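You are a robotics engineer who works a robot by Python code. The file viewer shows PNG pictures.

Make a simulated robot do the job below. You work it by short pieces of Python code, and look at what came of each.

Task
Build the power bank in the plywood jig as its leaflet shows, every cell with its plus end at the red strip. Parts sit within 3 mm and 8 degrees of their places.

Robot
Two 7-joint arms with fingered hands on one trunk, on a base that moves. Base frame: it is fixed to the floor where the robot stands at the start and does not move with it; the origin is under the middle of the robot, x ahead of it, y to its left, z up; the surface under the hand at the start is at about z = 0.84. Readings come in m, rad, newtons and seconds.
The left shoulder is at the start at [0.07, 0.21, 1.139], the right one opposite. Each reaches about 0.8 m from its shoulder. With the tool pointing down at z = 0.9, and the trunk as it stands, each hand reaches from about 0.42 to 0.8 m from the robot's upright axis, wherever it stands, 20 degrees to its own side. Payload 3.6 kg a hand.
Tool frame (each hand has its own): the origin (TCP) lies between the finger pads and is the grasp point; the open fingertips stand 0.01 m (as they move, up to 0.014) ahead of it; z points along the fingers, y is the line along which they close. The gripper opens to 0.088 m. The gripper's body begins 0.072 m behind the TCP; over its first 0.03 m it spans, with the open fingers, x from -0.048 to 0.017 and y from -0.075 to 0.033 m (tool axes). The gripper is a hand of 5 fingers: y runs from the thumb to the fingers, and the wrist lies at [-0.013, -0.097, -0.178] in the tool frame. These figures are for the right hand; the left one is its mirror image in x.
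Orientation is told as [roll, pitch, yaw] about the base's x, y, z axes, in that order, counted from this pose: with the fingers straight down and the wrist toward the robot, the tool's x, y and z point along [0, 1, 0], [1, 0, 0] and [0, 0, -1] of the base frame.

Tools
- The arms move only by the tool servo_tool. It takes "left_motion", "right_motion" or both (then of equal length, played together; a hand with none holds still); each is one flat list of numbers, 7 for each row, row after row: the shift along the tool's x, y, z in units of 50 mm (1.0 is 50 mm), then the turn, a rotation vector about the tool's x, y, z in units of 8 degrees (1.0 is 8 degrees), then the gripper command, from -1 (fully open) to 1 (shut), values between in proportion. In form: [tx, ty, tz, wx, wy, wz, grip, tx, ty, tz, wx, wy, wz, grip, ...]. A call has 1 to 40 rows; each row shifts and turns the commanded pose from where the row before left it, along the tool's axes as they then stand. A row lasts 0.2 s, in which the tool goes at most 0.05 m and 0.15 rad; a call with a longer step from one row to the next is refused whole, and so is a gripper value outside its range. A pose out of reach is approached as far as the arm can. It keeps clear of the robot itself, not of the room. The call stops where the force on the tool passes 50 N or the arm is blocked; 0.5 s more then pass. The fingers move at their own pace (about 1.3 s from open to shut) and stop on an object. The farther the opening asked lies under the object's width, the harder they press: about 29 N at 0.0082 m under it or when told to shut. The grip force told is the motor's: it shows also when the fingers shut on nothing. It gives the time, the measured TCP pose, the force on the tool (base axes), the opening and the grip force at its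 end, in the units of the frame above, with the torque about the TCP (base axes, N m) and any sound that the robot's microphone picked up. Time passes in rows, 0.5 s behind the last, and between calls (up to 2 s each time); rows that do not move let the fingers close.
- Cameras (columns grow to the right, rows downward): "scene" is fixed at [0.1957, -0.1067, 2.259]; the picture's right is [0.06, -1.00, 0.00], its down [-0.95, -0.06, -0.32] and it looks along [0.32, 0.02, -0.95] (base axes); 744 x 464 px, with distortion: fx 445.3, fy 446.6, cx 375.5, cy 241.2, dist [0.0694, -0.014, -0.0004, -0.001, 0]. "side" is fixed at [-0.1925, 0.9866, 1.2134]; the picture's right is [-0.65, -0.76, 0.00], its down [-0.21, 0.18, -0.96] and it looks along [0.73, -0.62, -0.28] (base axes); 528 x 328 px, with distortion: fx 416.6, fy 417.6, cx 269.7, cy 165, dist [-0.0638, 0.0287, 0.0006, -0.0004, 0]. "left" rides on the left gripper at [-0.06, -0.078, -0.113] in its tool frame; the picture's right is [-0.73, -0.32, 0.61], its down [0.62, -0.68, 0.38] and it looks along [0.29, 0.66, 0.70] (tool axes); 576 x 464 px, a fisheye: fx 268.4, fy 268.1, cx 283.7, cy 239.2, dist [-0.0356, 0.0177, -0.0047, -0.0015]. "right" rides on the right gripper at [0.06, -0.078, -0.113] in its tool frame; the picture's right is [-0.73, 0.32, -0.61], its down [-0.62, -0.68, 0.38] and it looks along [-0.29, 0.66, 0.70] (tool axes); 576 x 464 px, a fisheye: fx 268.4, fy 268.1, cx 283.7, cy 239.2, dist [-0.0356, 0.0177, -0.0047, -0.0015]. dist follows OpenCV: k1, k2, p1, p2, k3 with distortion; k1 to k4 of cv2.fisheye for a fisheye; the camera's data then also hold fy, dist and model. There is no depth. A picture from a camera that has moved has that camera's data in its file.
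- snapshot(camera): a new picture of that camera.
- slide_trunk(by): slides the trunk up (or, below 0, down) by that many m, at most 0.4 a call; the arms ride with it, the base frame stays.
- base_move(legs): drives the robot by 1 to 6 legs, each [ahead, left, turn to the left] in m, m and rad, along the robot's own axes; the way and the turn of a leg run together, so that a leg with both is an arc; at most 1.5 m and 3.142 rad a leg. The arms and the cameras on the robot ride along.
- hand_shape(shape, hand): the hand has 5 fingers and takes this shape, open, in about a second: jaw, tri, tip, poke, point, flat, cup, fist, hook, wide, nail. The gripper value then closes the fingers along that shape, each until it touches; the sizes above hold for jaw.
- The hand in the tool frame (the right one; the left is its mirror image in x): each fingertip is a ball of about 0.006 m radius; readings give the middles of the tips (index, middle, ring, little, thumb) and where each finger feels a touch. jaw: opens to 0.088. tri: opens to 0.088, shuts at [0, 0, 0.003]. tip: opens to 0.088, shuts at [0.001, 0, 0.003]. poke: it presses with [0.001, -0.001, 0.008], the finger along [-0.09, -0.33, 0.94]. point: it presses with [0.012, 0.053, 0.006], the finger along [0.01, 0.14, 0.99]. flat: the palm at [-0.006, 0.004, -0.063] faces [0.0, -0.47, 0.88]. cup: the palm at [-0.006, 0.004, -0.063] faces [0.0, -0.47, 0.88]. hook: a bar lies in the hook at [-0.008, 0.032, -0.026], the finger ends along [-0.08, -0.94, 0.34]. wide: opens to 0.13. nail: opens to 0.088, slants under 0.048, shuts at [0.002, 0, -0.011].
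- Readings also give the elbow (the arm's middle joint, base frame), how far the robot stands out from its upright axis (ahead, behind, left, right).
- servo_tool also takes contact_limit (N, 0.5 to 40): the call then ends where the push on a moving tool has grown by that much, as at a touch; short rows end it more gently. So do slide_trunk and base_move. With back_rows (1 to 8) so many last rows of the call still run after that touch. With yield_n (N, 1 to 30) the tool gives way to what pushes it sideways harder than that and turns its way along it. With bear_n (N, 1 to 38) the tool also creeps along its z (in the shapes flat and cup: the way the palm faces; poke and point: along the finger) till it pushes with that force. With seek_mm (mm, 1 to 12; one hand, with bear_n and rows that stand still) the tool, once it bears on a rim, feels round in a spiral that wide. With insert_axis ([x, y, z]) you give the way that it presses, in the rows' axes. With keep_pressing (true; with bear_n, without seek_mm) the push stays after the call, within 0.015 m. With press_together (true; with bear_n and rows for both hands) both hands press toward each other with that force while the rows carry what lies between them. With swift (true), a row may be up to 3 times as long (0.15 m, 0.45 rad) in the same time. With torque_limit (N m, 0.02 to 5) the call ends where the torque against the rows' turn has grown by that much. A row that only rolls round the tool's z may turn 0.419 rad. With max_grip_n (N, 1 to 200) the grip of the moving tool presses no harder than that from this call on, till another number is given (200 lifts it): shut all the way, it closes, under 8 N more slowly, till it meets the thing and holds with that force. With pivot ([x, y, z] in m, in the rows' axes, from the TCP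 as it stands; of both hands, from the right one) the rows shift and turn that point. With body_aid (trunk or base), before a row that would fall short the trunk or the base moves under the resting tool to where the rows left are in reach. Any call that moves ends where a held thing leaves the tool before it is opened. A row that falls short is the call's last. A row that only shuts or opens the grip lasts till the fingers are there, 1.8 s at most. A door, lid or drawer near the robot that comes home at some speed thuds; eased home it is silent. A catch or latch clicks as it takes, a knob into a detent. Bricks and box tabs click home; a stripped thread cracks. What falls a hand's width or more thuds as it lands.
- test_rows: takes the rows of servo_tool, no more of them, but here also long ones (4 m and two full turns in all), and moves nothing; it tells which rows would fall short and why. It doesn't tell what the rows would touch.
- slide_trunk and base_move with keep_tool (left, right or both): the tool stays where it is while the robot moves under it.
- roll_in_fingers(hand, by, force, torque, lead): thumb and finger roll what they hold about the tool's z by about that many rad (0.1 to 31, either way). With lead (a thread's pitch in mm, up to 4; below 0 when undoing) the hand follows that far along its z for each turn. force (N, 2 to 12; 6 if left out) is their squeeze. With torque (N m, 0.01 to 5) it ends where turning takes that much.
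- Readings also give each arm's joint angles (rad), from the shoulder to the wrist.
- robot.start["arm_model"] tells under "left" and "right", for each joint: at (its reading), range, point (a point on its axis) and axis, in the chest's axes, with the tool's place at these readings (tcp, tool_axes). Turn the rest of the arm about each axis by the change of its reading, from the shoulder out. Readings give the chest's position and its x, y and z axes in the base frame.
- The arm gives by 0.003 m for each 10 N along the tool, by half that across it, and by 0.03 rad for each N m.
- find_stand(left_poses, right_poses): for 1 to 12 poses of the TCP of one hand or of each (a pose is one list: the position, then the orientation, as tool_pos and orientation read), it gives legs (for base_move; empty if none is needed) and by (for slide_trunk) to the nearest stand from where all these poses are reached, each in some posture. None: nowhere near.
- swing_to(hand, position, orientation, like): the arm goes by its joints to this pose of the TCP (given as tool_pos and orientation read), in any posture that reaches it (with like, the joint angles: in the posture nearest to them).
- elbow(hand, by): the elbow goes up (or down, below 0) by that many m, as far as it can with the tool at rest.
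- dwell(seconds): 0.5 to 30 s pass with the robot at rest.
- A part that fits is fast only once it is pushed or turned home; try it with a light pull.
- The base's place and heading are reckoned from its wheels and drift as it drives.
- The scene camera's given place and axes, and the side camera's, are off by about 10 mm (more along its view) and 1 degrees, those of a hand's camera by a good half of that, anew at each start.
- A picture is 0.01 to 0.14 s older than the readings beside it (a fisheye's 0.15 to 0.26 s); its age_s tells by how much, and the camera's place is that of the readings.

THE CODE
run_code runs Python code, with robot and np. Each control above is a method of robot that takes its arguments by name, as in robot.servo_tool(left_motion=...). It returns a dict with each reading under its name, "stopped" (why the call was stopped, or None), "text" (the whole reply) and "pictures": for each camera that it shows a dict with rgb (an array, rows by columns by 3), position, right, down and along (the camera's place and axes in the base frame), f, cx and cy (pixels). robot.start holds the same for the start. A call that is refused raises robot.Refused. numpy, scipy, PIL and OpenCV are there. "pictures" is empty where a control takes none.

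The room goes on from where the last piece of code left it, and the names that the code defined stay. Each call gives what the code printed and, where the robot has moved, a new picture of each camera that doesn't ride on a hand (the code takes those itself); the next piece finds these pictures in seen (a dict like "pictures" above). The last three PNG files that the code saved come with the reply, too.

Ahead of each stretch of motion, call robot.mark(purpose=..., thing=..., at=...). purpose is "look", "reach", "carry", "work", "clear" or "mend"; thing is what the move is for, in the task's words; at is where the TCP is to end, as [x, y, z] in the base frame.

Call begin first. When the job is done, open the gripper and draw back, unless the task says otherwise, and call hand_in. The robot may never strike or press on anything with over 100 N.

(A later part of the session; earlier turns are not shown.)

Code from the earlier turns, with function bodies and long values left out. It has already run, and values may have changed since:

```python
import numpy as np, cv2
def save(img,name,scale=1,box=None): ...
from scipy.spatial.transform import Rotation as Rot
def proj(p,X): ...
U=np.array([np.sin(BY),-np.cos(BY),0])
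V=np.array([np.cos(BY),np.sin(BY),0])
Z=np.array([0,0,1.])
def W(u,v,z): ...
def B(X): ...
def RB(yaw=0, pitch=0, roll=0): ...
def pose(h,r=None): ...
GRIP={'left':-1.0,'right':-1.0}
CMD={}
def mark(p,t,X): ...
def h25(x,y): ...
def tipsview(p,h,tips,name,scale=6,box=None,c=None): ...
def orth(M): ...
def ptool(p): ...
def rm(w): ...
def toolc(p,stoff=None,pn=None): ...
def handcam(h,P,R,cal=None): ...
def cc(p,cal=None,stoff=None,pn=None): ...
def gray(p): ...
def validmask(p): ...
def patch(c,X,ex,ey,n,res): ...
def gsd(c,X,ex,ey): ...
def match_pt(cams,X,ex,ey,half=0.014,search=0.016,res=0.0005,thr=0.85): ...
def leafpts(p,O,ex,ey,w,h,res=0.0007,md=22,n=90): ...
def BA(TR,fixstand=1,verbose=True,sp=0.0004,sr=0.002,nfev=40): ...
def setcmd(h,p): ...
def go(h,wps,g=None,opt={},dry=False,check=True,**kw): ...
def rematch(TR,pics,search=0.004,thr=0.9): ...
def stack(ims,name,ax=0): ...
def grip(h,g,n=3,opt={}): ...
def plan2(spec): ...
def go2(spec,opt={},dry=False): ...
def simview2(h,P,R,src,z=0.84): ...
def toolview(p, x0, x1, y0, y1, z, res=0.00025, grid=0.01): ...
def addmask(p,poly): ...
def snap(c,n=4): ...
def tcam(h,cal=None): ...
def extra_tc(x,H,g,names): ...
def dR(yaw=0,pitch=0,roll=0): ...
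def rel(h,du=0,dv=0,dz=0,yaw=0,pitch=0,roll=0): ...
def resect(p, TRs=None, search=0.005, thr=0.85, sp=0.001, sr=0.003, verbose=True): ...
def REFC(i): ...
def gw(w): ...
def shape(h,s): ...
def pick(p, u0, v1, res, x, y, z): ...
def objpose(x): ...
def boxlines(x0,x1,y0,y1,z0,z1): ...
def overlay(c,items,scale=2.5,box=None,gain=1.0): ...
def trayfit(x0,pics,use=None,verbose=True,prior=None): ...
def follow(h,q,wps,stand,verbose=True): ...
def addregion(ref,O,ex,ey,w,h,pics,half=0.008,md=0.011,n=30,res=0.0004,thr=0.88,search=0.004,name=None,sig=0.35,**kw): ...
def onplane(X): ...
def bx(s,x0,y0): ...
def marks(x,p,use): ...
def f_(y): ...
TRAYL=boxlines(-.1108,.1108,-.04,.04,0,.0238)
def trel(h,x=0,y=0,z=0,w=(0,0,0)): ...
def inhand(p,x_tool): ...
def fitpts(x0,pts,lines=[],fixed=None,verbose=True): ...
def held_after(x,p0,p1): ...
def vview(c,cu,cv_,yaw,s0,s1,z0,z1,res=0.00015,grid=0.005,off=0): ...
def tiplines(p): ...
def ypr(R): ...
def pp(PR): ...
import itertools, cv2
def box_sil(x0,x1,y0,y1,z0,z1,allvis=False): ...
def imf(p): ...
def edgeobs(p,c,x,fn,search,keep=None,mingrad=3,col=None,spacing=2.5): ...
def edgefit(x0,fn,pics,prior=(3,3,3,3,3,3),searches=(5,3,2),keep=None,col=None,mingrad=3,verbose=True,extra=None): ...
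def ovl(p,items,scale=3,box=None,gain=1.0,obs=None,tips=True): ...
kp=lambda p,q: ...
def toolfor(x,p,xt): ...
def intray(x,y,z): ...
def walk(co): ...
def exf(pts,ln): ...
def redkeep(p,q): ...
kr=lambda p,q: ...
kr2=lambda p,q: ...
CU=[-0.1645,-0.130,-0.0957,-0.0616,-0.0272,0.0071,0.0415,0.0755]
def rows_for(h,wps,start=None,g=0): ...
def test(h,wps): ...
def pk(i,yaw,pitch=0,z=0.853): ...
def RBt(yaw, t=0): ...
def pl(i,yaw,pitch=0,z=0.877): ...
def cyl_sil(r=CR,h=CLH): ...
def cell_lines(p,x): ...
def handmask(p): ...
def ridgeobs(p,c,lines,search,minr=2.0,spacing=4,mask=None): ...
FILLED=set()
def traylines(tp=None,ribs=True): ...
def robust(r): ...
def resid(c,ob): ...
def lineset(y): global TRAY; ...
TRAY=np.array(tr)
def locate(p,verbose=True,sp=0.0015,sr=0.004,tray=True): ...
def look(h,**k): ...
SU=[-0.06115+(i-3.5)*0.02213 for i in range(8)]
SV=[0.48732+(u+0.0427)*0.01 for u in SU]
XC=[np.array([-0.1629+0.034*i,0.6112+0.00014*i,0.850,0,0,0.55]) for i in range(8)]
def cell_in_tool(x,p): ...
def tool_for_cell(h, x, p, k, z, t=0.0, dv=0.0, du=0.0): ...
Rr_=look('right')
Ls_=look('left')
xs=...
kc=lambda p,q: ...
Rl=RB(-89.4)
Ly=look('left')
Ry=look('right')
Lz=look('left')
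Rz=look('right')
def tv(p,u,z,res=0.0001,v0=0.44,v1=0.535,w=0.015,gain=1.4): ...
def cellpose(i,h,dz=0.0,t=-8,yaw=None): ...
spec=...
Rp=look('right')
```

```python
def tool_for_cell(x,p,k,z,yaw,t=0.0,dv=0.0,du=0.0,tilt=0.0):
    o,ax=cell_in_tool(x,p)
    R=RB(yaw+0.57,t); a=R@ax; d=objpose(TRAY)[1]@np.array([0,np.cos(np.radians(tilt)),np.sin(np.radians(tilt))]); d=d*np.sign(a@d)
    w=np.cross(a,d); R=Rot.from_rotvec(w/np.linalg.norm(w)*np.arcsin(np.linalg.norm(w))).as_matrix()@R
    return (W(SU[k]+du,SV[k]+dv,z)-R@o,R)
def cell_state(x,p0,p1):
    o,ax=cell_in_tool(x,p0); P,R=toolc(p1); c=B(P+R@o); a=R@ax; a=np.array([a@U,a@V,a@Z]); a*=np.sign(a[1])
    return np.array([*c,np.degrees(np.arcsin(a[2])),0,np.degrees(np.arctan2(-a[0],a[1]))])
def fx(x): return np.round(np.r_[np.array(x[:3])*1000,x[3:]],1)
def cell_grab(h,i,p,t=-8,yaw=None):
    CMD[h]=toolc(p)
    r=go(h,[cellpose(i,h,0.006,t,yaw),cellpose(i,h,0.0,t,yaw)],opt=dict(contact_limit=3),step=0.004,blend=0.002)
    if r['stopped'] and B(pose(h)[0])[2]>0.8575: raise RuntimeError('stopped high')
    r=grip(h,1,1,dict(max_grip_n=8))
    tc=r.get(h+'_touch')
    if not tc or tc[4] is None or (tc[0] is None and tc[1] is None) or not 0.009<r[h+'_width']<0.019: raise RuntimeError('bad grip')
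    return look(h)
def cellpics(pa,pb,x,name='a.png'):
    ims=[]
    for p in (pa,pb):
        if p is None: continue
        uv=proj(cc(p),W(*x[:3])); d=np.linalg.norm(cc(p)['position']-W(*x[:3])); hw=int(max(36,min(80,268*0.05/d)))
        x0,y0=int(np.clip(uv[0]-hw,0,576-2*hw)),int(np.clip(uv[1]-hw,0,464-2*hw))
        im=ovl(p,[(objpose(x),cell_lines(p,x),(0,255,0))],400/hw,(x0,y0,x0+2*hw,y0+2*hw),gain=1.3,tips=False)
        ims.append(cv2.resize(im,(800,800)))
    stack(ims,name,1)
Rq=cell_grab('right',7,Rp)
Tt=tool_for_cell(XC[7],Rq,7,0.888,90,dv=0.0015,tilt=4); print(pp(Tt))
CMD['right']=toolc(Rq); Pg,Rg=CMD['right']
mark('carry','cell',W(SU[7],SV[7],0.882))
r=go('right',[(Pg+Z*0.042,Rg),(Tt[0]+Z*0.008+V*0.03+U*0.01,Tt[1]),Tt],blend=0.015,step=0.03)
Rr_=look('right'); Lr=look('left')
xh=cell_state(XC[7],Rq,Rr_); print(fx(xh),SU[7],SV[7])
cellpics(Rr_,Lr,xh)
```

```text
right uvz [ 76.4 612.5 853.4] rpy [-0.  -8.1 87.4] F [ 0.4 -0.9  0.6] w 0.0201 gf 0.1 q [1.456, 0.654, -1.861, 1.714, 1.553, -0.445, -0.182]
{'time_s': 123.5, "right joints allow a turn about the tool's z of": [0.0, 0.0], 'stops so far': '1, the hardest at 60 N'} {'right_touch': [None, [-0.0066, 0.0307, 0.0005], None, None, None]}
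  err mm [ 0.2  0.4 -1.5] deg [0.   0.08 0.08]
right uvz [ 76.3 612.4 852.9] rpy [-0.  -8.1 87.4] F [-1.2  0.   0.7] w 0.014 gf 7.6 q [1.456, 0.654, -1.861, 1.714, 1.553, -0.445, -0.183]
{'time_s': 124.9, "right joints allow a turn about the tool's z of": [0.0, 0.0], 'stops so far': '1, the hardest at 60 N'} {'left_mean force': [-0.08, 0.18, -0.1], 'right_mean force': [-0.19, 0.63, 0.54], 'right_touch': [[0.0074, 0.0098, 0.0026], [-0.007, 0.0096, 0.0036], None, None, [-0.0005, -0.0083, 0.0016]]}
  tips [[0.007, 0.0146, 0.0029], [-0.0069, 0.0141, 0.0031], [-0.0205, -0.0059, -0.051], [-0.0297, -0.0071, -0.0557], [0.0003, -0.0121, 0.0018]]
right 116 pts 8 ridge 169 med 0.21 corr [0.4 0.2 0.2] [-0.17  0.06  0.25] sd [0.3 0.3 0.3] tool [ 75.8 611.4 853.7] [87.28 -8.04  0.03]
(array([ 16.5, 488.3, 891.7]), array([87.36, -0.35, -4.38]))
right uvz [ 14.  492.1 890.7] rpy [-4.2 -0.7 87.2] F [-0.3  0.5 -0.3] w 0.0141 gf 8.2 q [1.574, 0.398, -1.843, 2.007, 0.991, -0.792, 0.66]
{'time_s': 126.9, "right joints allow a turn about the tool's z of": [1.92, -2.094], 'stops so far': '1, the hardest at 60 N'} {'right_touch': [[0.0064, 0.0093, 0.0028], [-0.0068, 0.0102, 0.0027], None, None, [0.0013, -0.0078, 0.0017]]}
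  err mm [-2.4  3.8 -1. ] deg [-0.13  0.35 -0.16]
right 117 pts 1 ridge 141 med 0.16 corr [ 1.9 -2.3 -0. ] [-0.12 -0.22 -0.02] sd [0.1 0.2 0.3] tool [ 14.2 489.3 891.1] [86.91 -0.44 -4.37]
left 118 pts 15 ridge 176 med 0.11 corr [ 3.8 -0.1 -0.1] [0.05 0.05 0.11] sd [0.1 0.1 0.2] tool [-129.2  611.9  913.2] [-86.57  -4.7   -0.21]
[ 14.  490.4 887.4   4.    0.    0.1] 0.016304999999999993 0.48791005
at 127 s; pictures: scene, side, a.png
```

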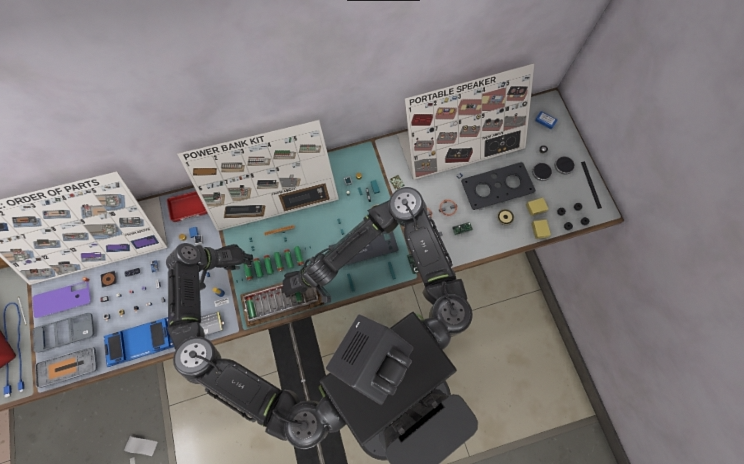

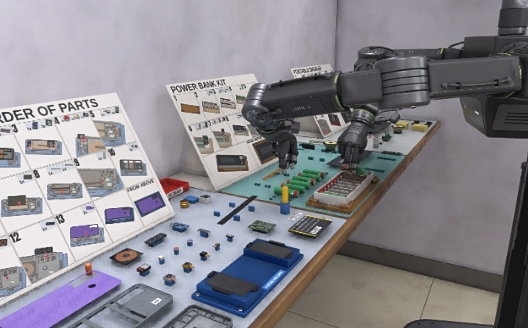

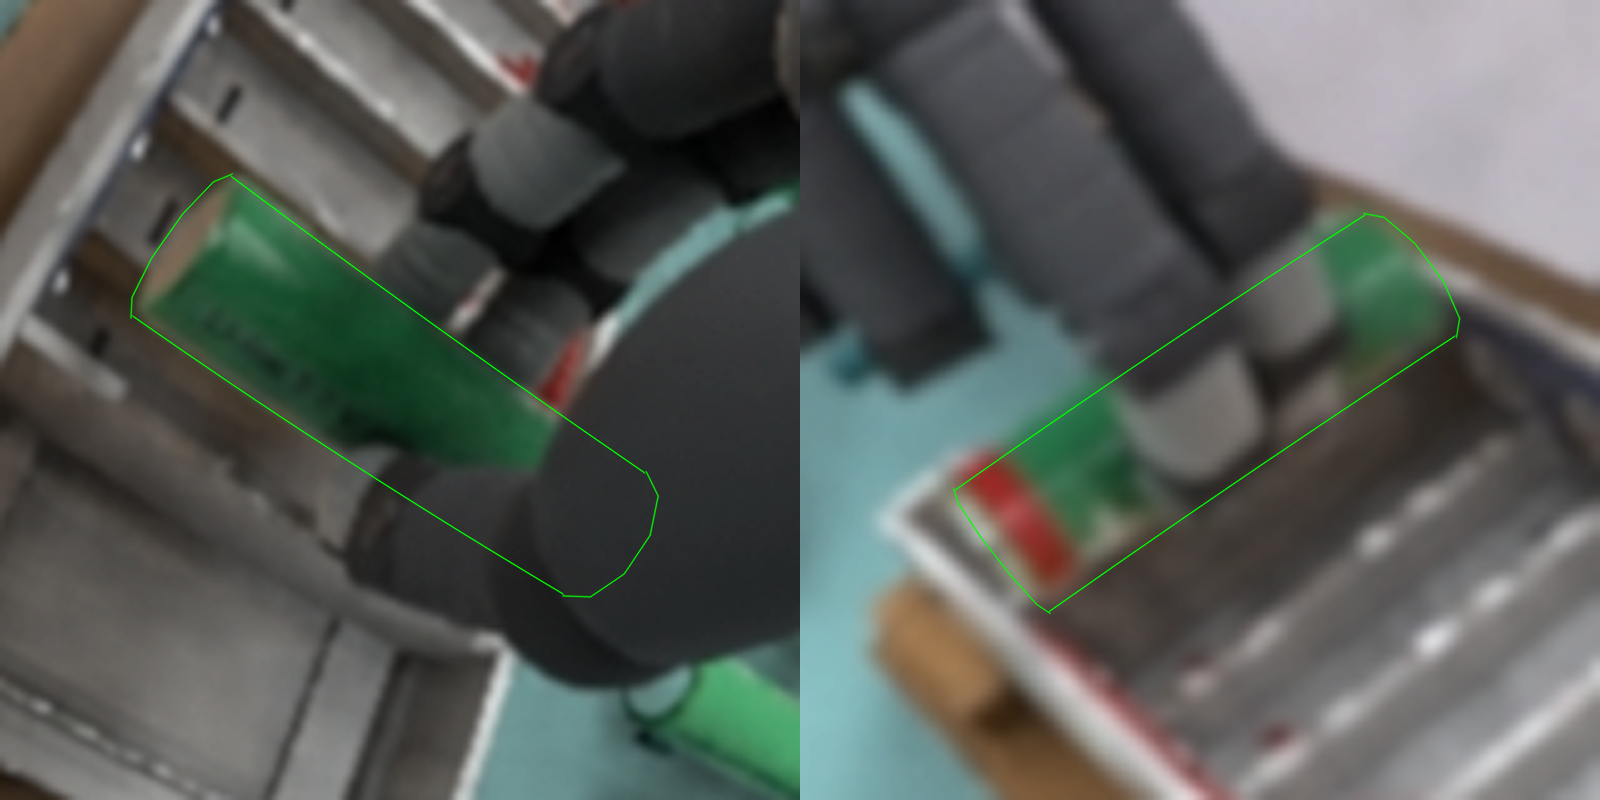

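```python
def cell_set(h,x,p,k,yaw,du=0.0,zlow=0.8783,zrel=0.8765,t=0.0):
    CMD[h]=toolc(p)
    A=tool_for_cell(x,p,k,0.8835,yaw,t,dv=0.0015,du=du,tilt=4); Bq=tool_for_cell(x,p,k,zlow,yaw,t,dv=0.0012,du=du,tilt=4); Cq=tool_for_cell(x,p,k,zlow,yaw,t,dv=-0.0035,du=du,tilt=4)
    r=go(h,[A,Bq,Cq],opt=dict(contact_limit=2.5),step=0.0025,blend=0.001)
    p1=look(h); x1=cell_state(x,p,p1); print('touch',fx(x1),'dv',round((x1[1]-SV[k])*1000,1),'du',round((x1[0]-SU[k])*1000,1),r['stopped'] is not None)
    return p1,x1
Rs,x1=cell_set('right',xh,Rr_,7,90,du=-0.001)
Ls2=look('left')
cellpics(Rs,Ls2,x1)
```

```text
STOPPED stopped in row 7 (right hand): the force on the tool changed by as much as was asked; the commanded pose now lies on the row's line, as far along as the tool got
right uvz [ 16.6 487.2 881.6] rpy [-4.8 -0.5 87.8] F [ 0.6  1.1 -1.4] w 0.0139 gf 7.8 q [1.553, 0.396, -1.85, 2.016, 0.953, -0.796, 0.668]
{'time_s': 129.1, "right joints allow a turn about the tool's z of": [1.92, -2.269], 'stops so far': '1, the hardest at 60 N', 'stopped in row 7 (right hand)': "the force on the tool changed by as much as was asked; the commanded pose now lies on the row's line, as far along as the tool got"} {'right_touch': [[0.0072, 0.009, 0.0034], [-0.0069, 0.0098, 0.0042], None, None, [0.0005, -0.0075, 0.0015]]}
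  err mm [ 1.1  3.9 -0.4] deg [0.38 0.1  0.41]
right 119 pts 1 ridge 126 med 0.15 corr [-0.3 -1.  -0.4] [-0.14 -0.09  0.01] sd [0.1 0.2 0.3] tool [ 15.8 483.5 882.5] [87.42 -0.3  -4.66]
touch [ 15.6 484.6 878.9   4.2   0.    0.6] dv -3.3 du -0.7 True
left 120 pts 15 ridge 167 med 0.11 corr [ 3.9 -0.2  0.1] [0.04 0.04 0.11] sd [0.1 0.1 0.2] tool [-129.   612.2  913.4] [-86.57  -4.7   -0.19]
at 129 s; pictures: scene, side, a.png
```

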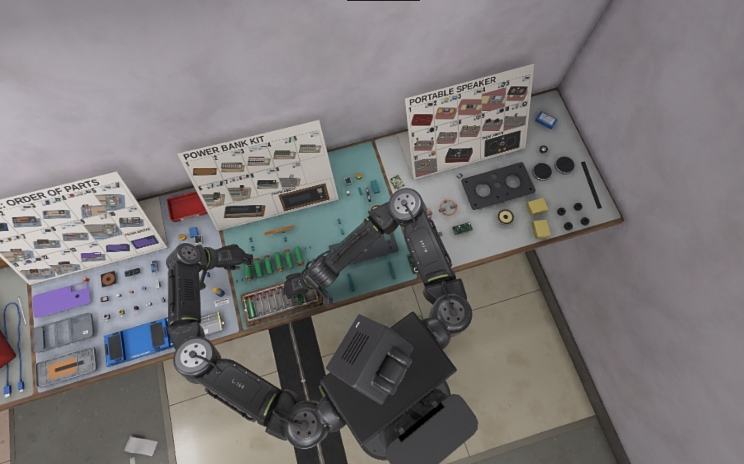

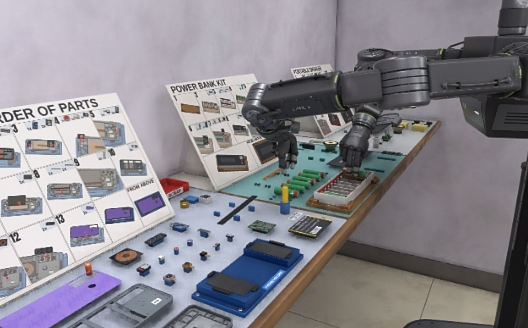

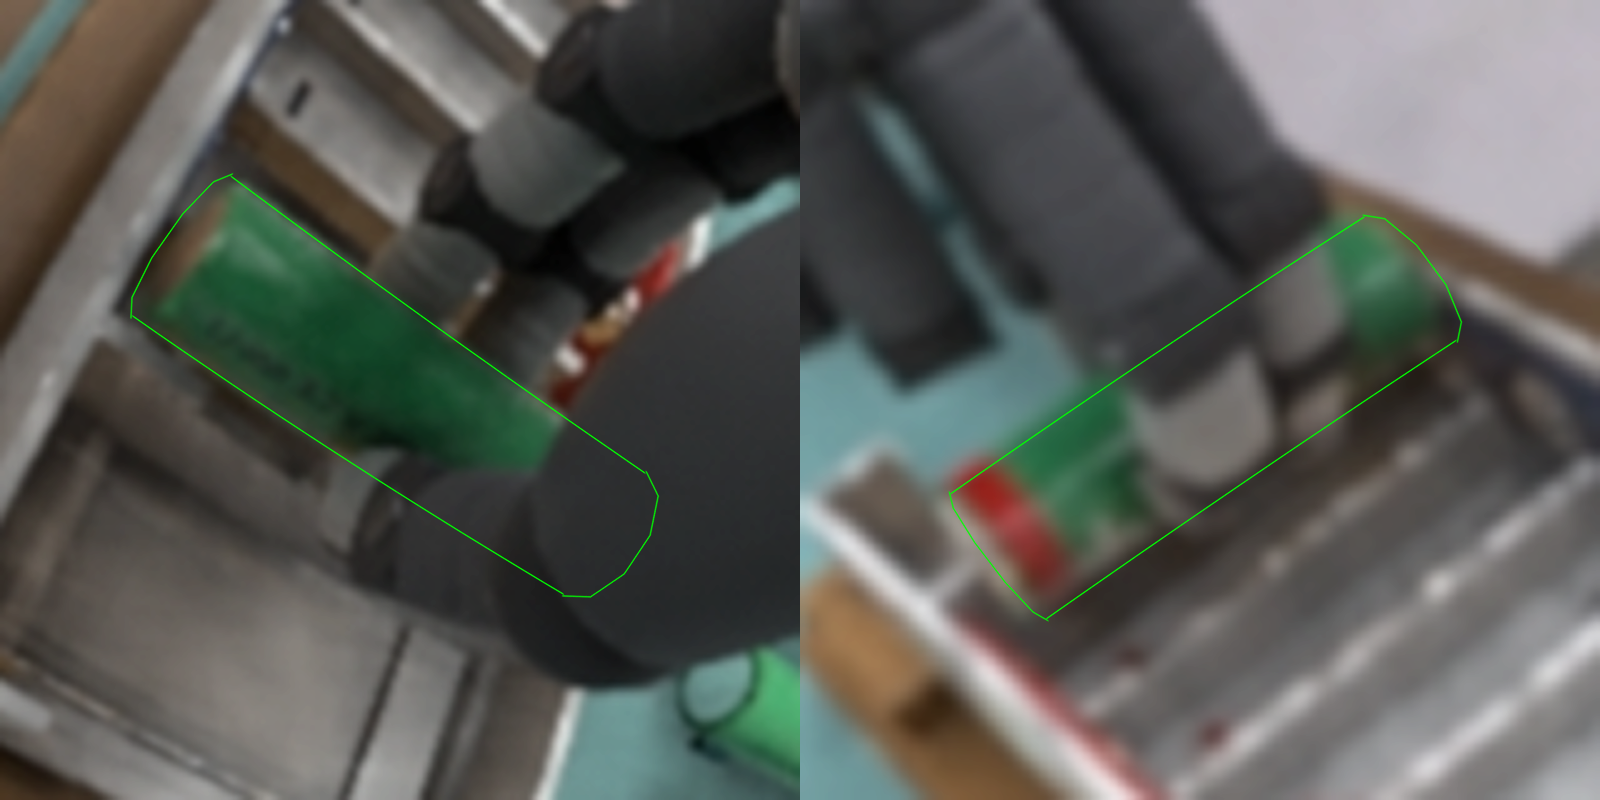

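```python
stack([tv(Rs,0.0156,0.8789+0.009-0.0023),tv(Rs,0.0156,0.8703),tv(Ls2,0.0156,0.8789+0.009),tv(Rr_,0.010,0.8703),tv(Rr_,0.010,0.8625)],'a.png',0)
```

```text
at 129 s; pictures: a.png
```

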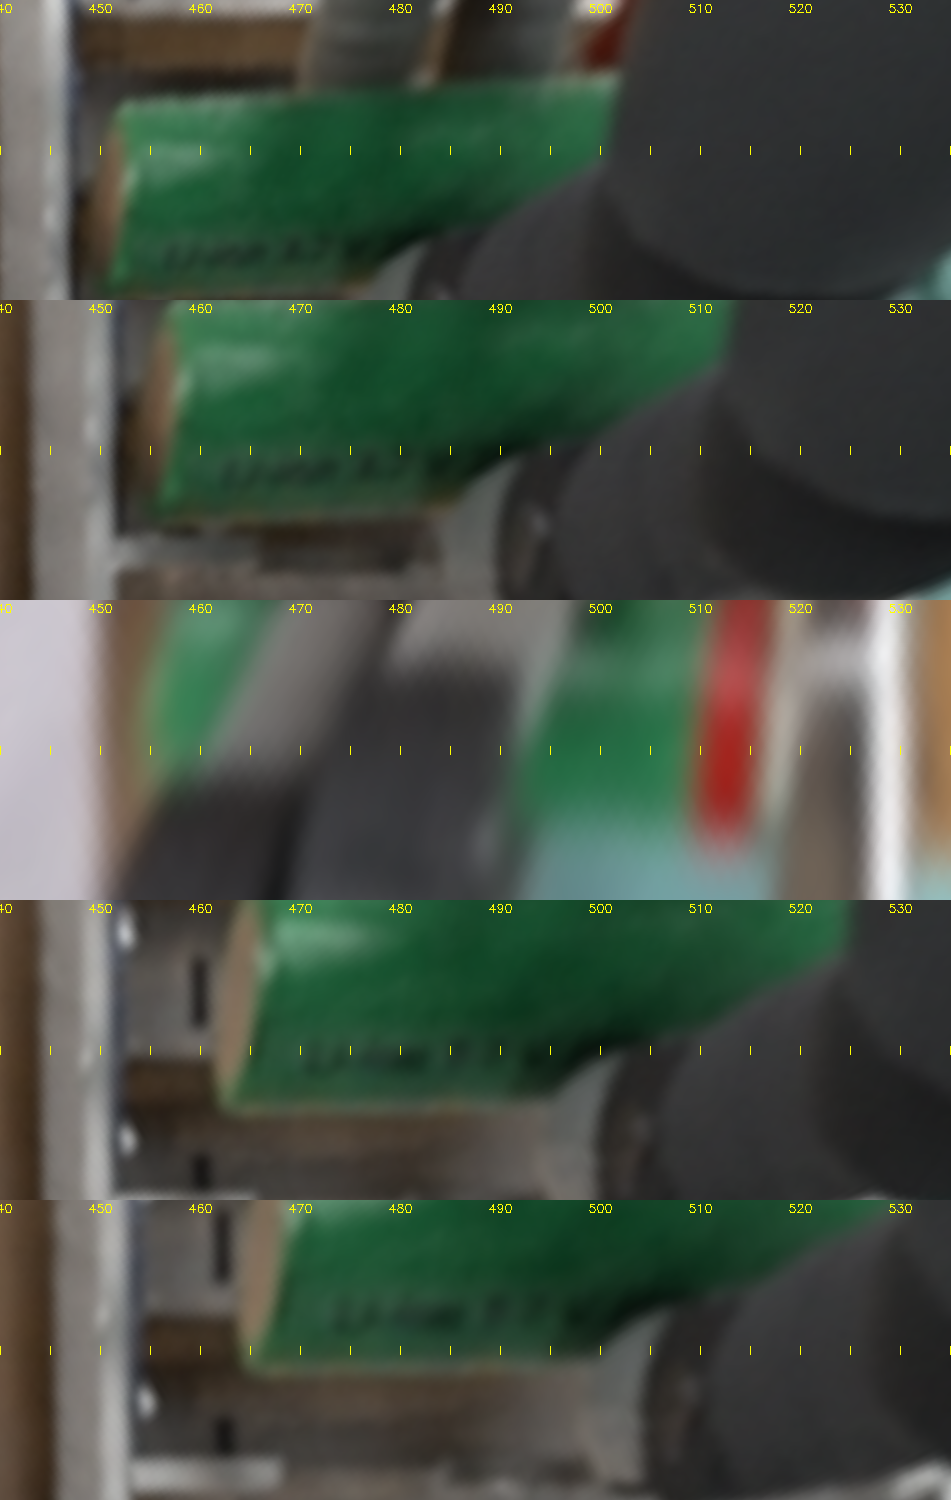

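```python
def cell_drop(h,x1,p1,k,yaw,du=0.0,zrel=0.8765,back=0.0016,t=0.0):
    CMD[h]=toolc(p1)
    A=tool_for_cell(x1,p1,k,zrel,yaw,t,dv=x1[1]-SV[k]+back,du=du,tilt=0.5)
    r=go(h,[A],opt=dict(contact_limit=3),nmin=2)
    p2=look(h); x2=cell_state(x1,p1,p2); print('level',fx(x2),'moved dv',round((x2[1]-x1[1])*1000,1),'du',round((x2[0]-SU[k])*1000,1))
    if not (-0.0006<x2[1]-x1[1]<0.0032 and abs(x2[0]-SU[k])<0.0025 and x2[2]<0.8795): return p2,False
    r=grip(h,gw(0.021),1)
    return look(h),True
Rt,ok=cell_drop('right',x1,Rs,7,90,du=-0.001,zrel=0.8775)
Lt2=look('left')
seat=lambda k: np.array([SU[k],SV[k]+0.0003,0.8625,0,0,0.57])
cellpics(Rt,Lt2,seat(7))
```

```text
right uvz [ 17.2 488.2 880.8] rpy [-0.6 -0.3 87.7] F [ 0.7 -0.1  0.7] w 0.0139 gf 7.7 q [1.553, 0.407, -1.852, 1.974, 1.068, -0.74, 0.593]
{'time_s': 130.2, "right joints allow a turn about the tool's z of": [2.094, -1.92], 'stops so far': '1, the hardest at 60 N'} {'right_touch': [[0.0064, 0.0096, 0.0028], [-0.0069, 0.01, 0.0036], None, None, [0.0, -0.0086, 0.0031]]}
  err mm [ 1.7  2.8 -0.4] deg [-0.25  0.25  0.38]
no matches
right 121 pts 0 ridge 131 med 0.15 corr [ 0.2 -1.3 -0.6] [-0.29 -0.22 -0.03] sd [0.1 0.2 0.3] tool [ 15.7 486.  881.5] [87.49  0.06 -0.88]
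level [ 15.6 486.8 877.8   0.4   0.    0.7] moved dv 2.2 du -0.7
right uvz [ 18.  488.5 880.2] rpy [-0.6 -0.3 87.7] F [-0.5  0.5  0.4] w 0.0216 gf 0.0 q [1.552, 0.41, -1.852, 1.974, 1.068, -0.737, 0.593]
{'time_s': 132.4, "right joints allow a turn about the tool's z of": [2.094, -1.92], 'stops so far': '1, the hardest at 60 N'} {'left_mean force': [-0.01, 0.17, 0.06], 'right_mean force': [0.07, -0.11, 0.2]}
  tips [[0.0069, 0.0162, 0.0027], [-0.0079, 0.0172, 0.0028], [-0.0213, -0.006, -0.0469], [-0.0298, -0.0071, -0.0528], [-0.001, -0.0166, 0.0016]]
right 122 pts 1 ridge 133 med 0.14 corr [-1.3 -0.9 -0. ] [-0.14 -0.14  0.  ] sd [0.1 0.2 0.3] tool [ 15.7 485.3 880.8] [87.49 -0.05 -0.65]
left 123 pts 15 ridge 176 med 0.1 corr [ 3.9 -0.2  0.2] [0.05 0.04 0.11] sd [0.1 0.1 0.2] tool [-129.1  612.   913.5] [-86.57  -4.7   -0.18]
at 132 s; pictures: scene, side, a.png
```

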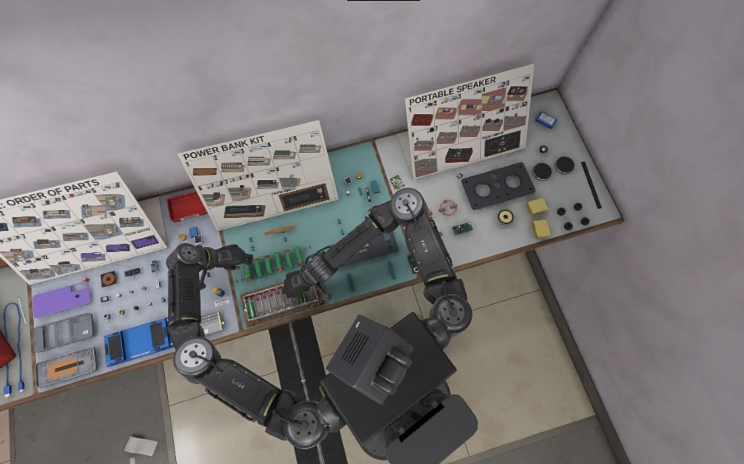

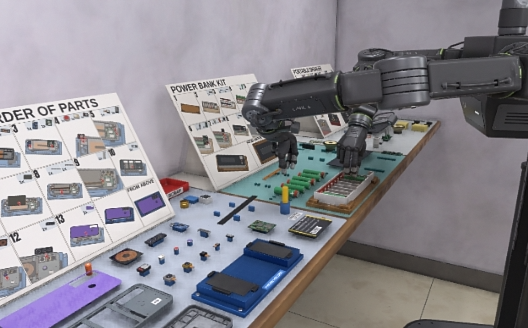

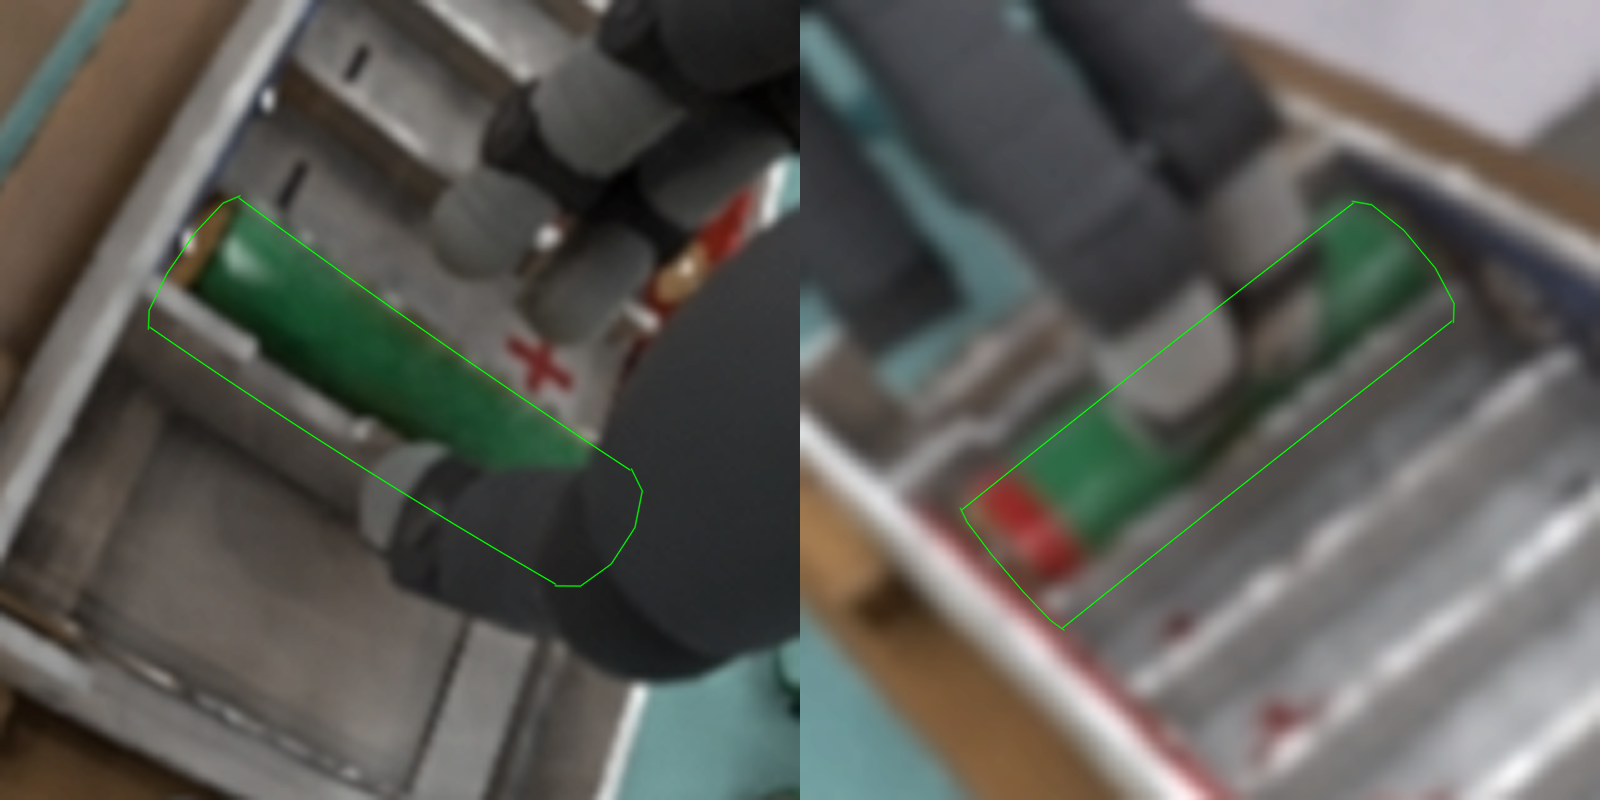

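```python
def cell_press(h,p,k,du=0.0):
    CMD[h]=toolc(p); R=CMD[h][1]; z0=max(B(CMD[h][0])[2]+0.002,0.8835)
    mark('work','cell',W(SU[k]+du,SV[k],0.879))
    r=go(h,[(W(SU[k]+du,SV[k],z0+0.001),R),(W(SU[k]+du,SV[k],z0),R),(W(SU[k]+du,SV[k],0.872),R)],g=gw(0.004),gspan=(0,0.15),opt=dict(contact_limit=8),step=0.004,blend=0.001)
    FILLED.add(k); print('heard',r.get('heard'))
    return r
r=cell_press('right',Rt,7,-0.0065)
Ru=look('right'); Lu=look('left'); cellpics(Ru,Lu,seat(7))
```

```text
STOPPED stopped in row 5 (right hand): the force on the tool changed by as much as was asked; the commanded pose now lies on the row's line, as far along as the tool got
right uvz [ 14.6 491.5 883. ] rpy [-0.4 -0.1 87.5] F [ 4.5 -0.7  1.7] w 0.01 gf 5.3 q [1.557, 0.398, -1.847, 1.951, 1.096, -0.738, 0.572]
{'time_s': 134.0, "right joints allow a turn about the tool's z of": [2.094, -1.92], 'stops so far': '1, the hardest at 60 N', 'stopped in row 5 (right hand)': "the force on the tool changed by as much as was asked; the commanded pose now lies on the row's line, as far along as the tool got"} {'right_touch': [None, None, None, None, [-0.0014, -0.0144, 0.0099]]}
  err mm [ 4.8  3.5 11. ] deg [-0.25  0.07  0.06]
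heard None
right 124 pts 1 ridge 141 med 0.15 corr [-0.4 -0.7 -0.4] [-0.14 -0.17 -0.01] sd [0.1 0.2 0.3] tool [ 12.8 488.9 882.6] [87.39  0.17 -0.57]
left 125 pts 15 ridge 178 med 0.08 corr [1.1 0.6 0.8] [-0.04  0.15  0.04] sd [0.1 0.1 0.2] tool [-128.2  612.3  913.4] [-86.59  -4.64  -0.2 ]
at 134 s; pictures: scene, side, a.png
```

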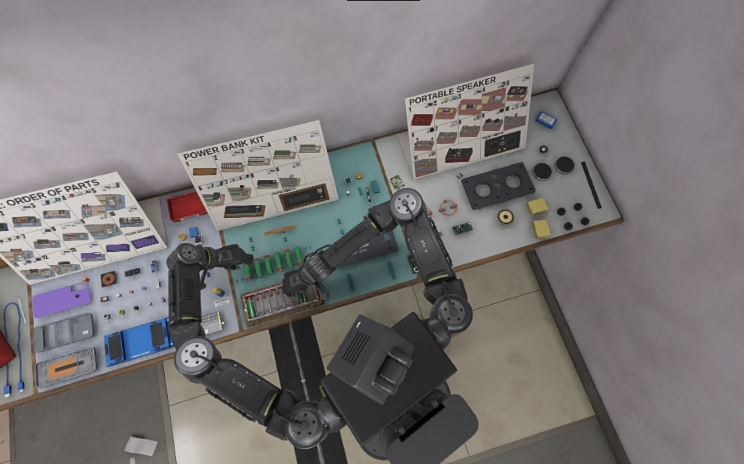

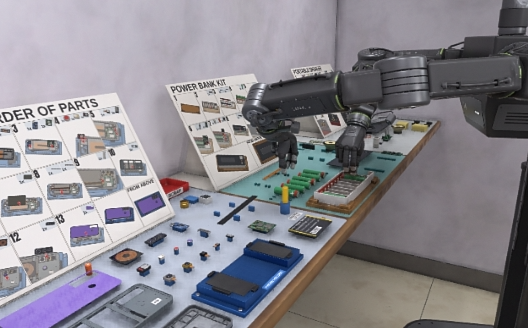

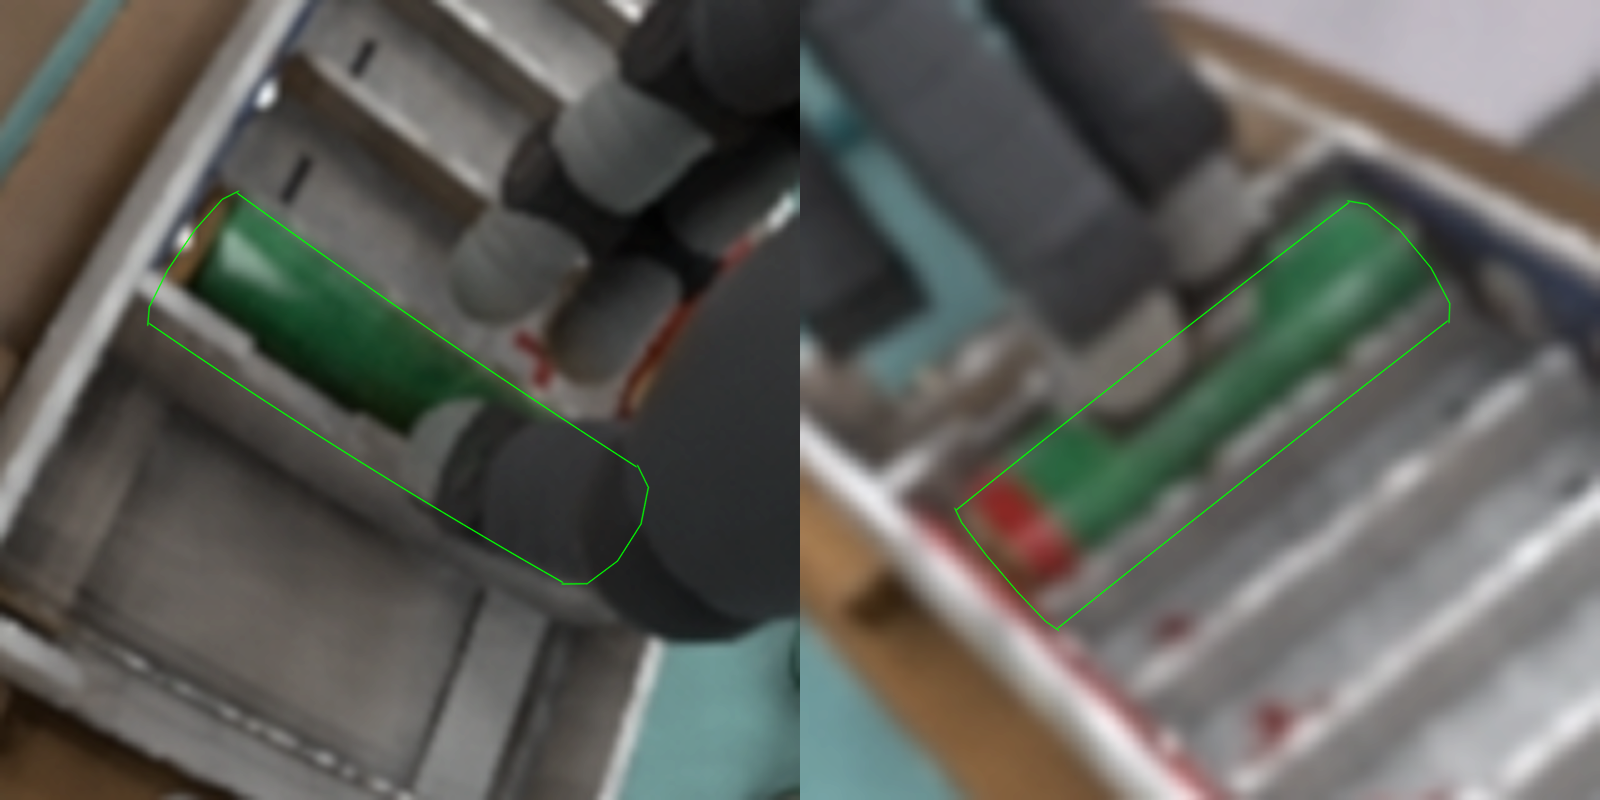

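```python
CMD['right']=toolc(Ru); R_=CMD['right'][1]
r=go('right',[rel('right',dz=0.005),(W(SU[7]-0.007,SV[7],0.887),R_)],nmin=3,blend=0.002)
print(r['right_fingertips'])
if not r.get('right_touch'):
    r=go('right',[(W(SU[7]-0.007,SV[7],0.872),R_)],opt=dict(contact_limit=8),step=0.004)
Ru=look('right'); Lu=look('left'); cellpics(Ru,Lu,seat(7))
```

```text
right uvz [  8.1 490.2 886.1] rpy [-0.6 -0.2 87.7] F [ 0.6 -0.5 -0.2] w 0.0054 gf 0.0 q [1.56, 0.384, -1.836, 1.948, 1.1, -0.745, 0.579]
{'time_s': 135.5, "right joints allow a turn about the tool's z of": [2.094, -1.92], 'stops so far': '1, the hardest at 60 N'} {}
  err mm [-1.2  2.3 -0.9] deg [0.02 0.34 0.26]
[[0.0072, 0.0067, 0.0029], [-0.0068, 0.0075, 0.0021], [-0.0208, -0.0061, -0.048], [-0.0294, -0.0065, -0.0528], [0.0004, -0.0035, 0.0013]]
STOPPED stopped in row 5 (right hand): the force on the tool changed by as much as was asked; the commanded pose now lies on the row's line, as far along as the tool got
right uvz [  9.4 490.9 879.7] rpy [-0.5 -0.1 87.7] F [ 1.4 -0.2  2.1] w 0.0028 gf 0.0 q [1.545, 0.382, -1.84, 1.937, 1.087, -0.742, 0.574]
{'time_s': 137.0, "right joints allow a turn about the tool's z of": [2.094, -1.92], 'heard': 'snap', 'stops so far': '1, the hardest at 60 N', 'stopped in row 5 (right hand)': "the force on the tool changed by as much as was asked; the commanded pose now lies on the row's line, as far along as the tool got"} {'right_touch': [None, None, None, None, [0.0036, -0.0113, 0.0101]]}
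  err mm [0.1 3.  7.7] deg [-0.1   0.23  0.26]
no matches
right 126 pts 0 ridge 140 med 0.19 corr [-0.9 -1.3 -1.2] [-0.21 -0.16 -0.06] sd [0.1 0.1 0.3] tool [  7.4 487.3 880. ] [87.47  0.16 -0.57]
left 127 pts 15 ridge 176 med 0.1 corr [ 2.  -0.5  0.3] [-0.05  0.    0.1 ] sd [0.1 0.1 0.2] tool [-128.8  612.   913.1] [-86.58  -4.68  -0.2 ]
at 137 s; pictures: scene, side, a.png
```

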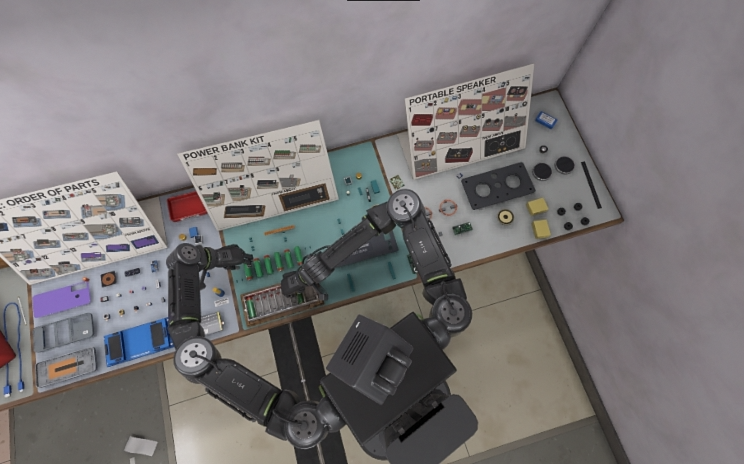

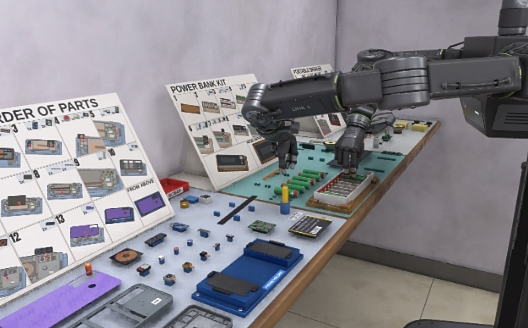

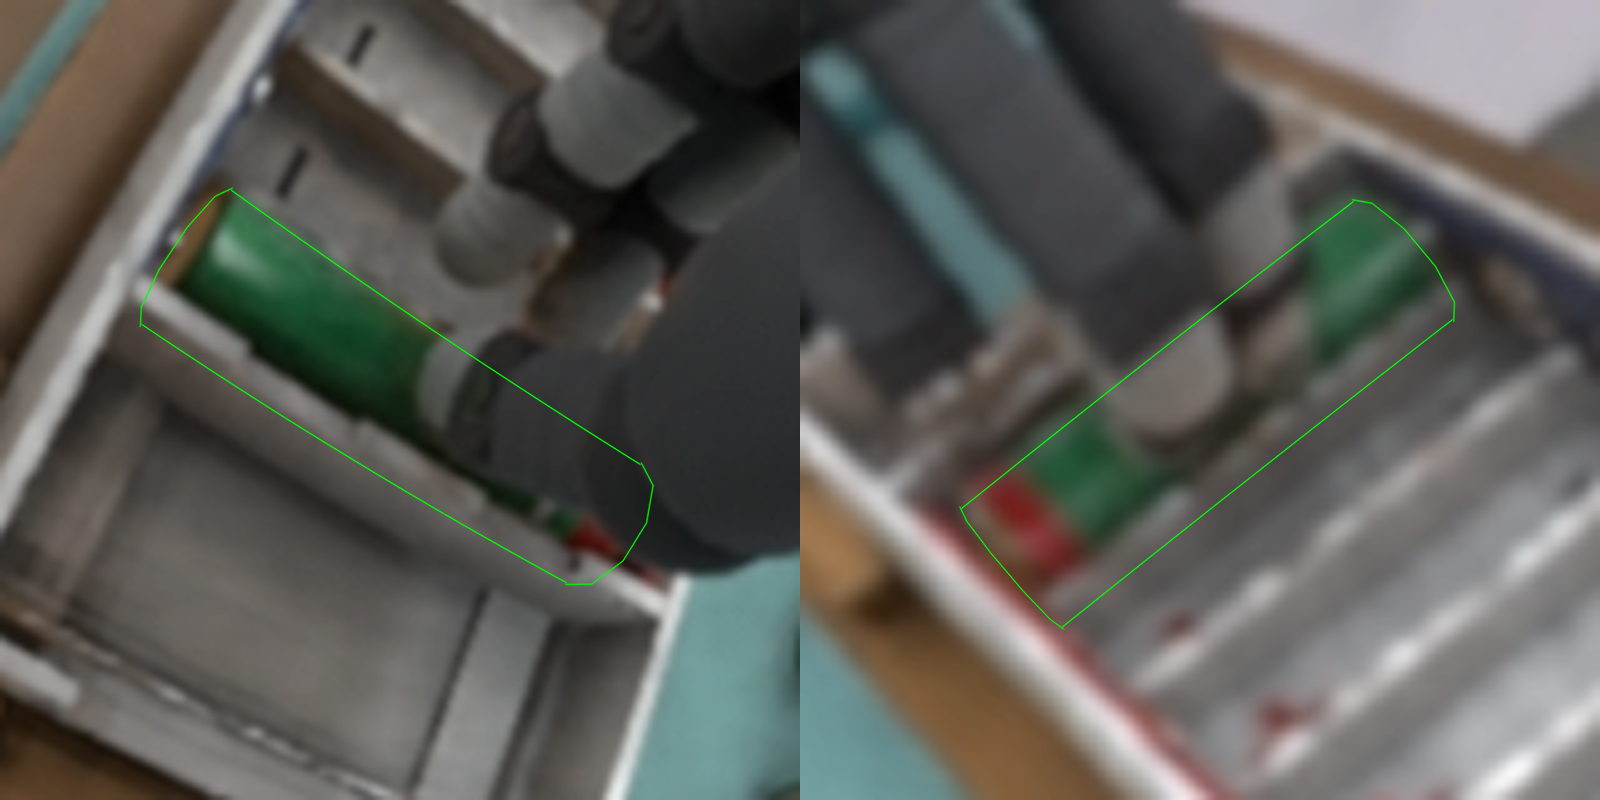

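```python
def test2(lw,rw):
    n=max(len(lw),len(rw)); lw=lw+[lw[-1]]*(n-len(lw)); rw=rw+[rw[-1]]*(n-len(rw))
    t=robot.test_rows(left_motion=rows_for('left',lw,g=GRIP['left']),right_motion=rows_for('right',rw,g=GRIP['right']))['text']
    return ' | '.join(l[:330] for l in t.split('\n') if 'fingertips' not in l)
CMD['left']=toolc(Lu); CMD['right']=toolc(Ru)
rw=[(W(0.01,0.487,0.93),RB(88)),(W(0.34,0.52,0.94),RB(75))]
def PL(k,yaw,z,t=0,tilt=0): return (W(SU[k],SV[k],z),dR(0,tilt,0)@RB(yaw+3.7,t))
print(ypr(dR(0,4,0)@RB(0)), B(dR(0,4,0)@V)-B(0*V))
for i,k in [(1,1),(1,4),(4,2),(6,3),(6,6)]:
    lw=[cellpose(1,'left',0.06,-4)]*2+[cellpose(i,'left',0.05,-8),cellpose(i,'left',0.0,-8),cellpose(i,'left',0.05,-8),(W((SU[k]+CU[i])/2,0.54,0.91),RB(0)),PL(k,90,0.90,0,4),PL(k,90,0.883,0,4),PL(k,90,0.877),PL(k,90,0.91),(W(-0.09,0.54,0.92),RB(0)),cellpose(2,'left',0.05,-8),cellpose(2,'left',0.0,-8)]
    print('A',i,k,test2(lw,rw))
for i,k in [(1,1),(4,2),(6,3)]:
    lw=[cellpose(1,'left',0.06,-4)]*2+[(W(-0.09,0.58,0.92),RB(0)),cellpose(i,'left',0.05,-8,90),cellpose(i,'left',0.0,-8,90),cellpose(i,'left',0.05,-8,90),(W((SU[k]+CU[i])/2,0.54,0.91),RB(0)),PL(k,-90,0.90,0,4),PL(k,-90,0.883,0,4),PL(k,-90,0.877)]
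    print('B',i,k,test2(lw,rw))
```

```text
[-0.  4. -0.] [-0.          0.99756405 -0.06975647]
A 1 1 every row is in reach
A 1 4 every row is in reach
A 4 2 every row is in reach
A 6 3 every row is in reach
A 6 6 every row is in reach
B 1 1 every row is in reach
B 4 2 every row is in reach
B 6 3 left hand would fall short: row 4, 5, 6 (row 4: the arm would meet the robot's body; short by 0.004 m and 0.035 rad; another posture of the arm reaches the last pose; with body_aid the robot looks for a place from which the rows are in reach)
at 137 s; pictures: scene, side
```

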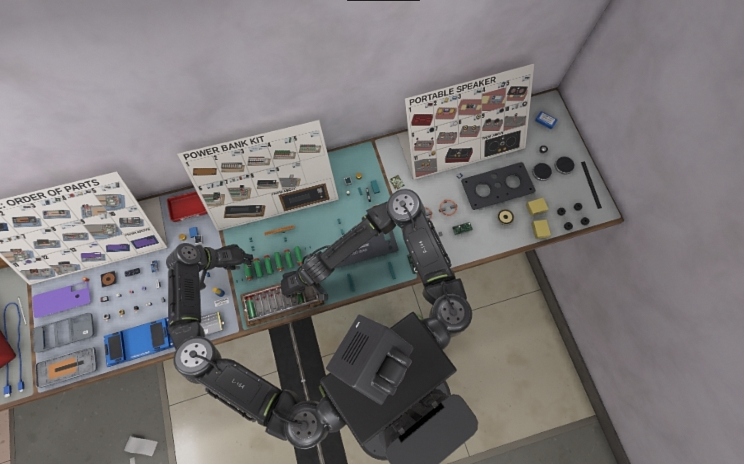

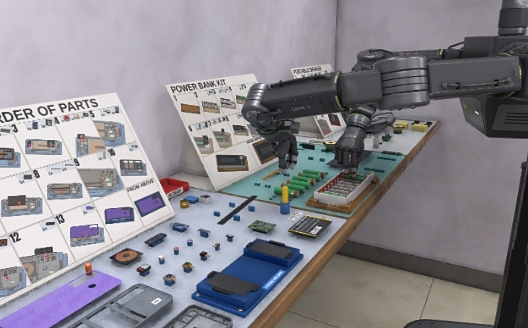

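```python
CMD['left']=toolc(Lu); CMD['right']=toolc(Ru)
spec={'right':dict(wps=[rel('right',dz=0.035),(W(0.31,0.52,0.935),RB(75))],g=gw(0.05),gspan=(0.3,0.9),blend=0.02),
      'left':dict(wps=[cellpose(1,'left',0.035),cellpose(1,'left',0.014)])}
mark('reach','cell',cellpose(1,'left')[0])
r=go2(spec)
Lp=look('left'); Rp=look('right'); print(pp(cellpose(1,'left',0.014)))
save(ovl(Rp,[(objpose(TRAY),TRAYL,(0,255,0))],2.5),'a.png')
cellpics(Lp,None,XC[1],'b.png')
```

```text
right uvz [312.1 524.3 932.2] rpy [-0.3 -0.2 75.1] F [ 0.1 -0.7 -0.1] w 0.0512 gf 0.0 q [1.681, 1.562, -1.82, 2.461, 1.51, -0.833, -0.087]
left uvz [-129.2  610.3  869.9] rpy [  0.2  -7.8 -86.1] F [ 0.7 -0.1  0.6] w 0.0208 gf 0.0 q [1.459, 0.538, -1.777, 0.864, 2.475, -1.349, -1.728]
{'time_s': 140.8, "left joints allow a turn about the tool's z of": [0.0, -1.222], "right joints allow a turn about the tool's z of": [0.175, -3.316], 'stops so far': '1, the hardest at 60 N'} {}
   right err mm [ 2.1  4.3 -2.8] deg [0.34 0.15 0.11]
   left err mm [ 0.8 -1.   1. ] deg [0.16 0.22 0.21]
left 128 pts 16 ridge 197 med 0.13 corr [ 1.9 -0.2  0.7] [0.05 0.09 0.14] sd [0.1 0.1 0.2] tool [-129.2  611.   869.9] [-86.32  -7.79   0.08]
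right 129 pts 49 ridge 55 med 0.23 corr [ 1.7 -1.   0.8] [ 0.03 -0.04  0.11] sd [0.4 0.3 0.5] tool [311.5 521.8 932.3] [75.02 -0.29 -0.15]
(array([-130. ,  611.3,  868.9]), array([-86.25,  -8.  ,  -0.  ]))
at 141 s; pictures: scene, side, a.png, b.png
```

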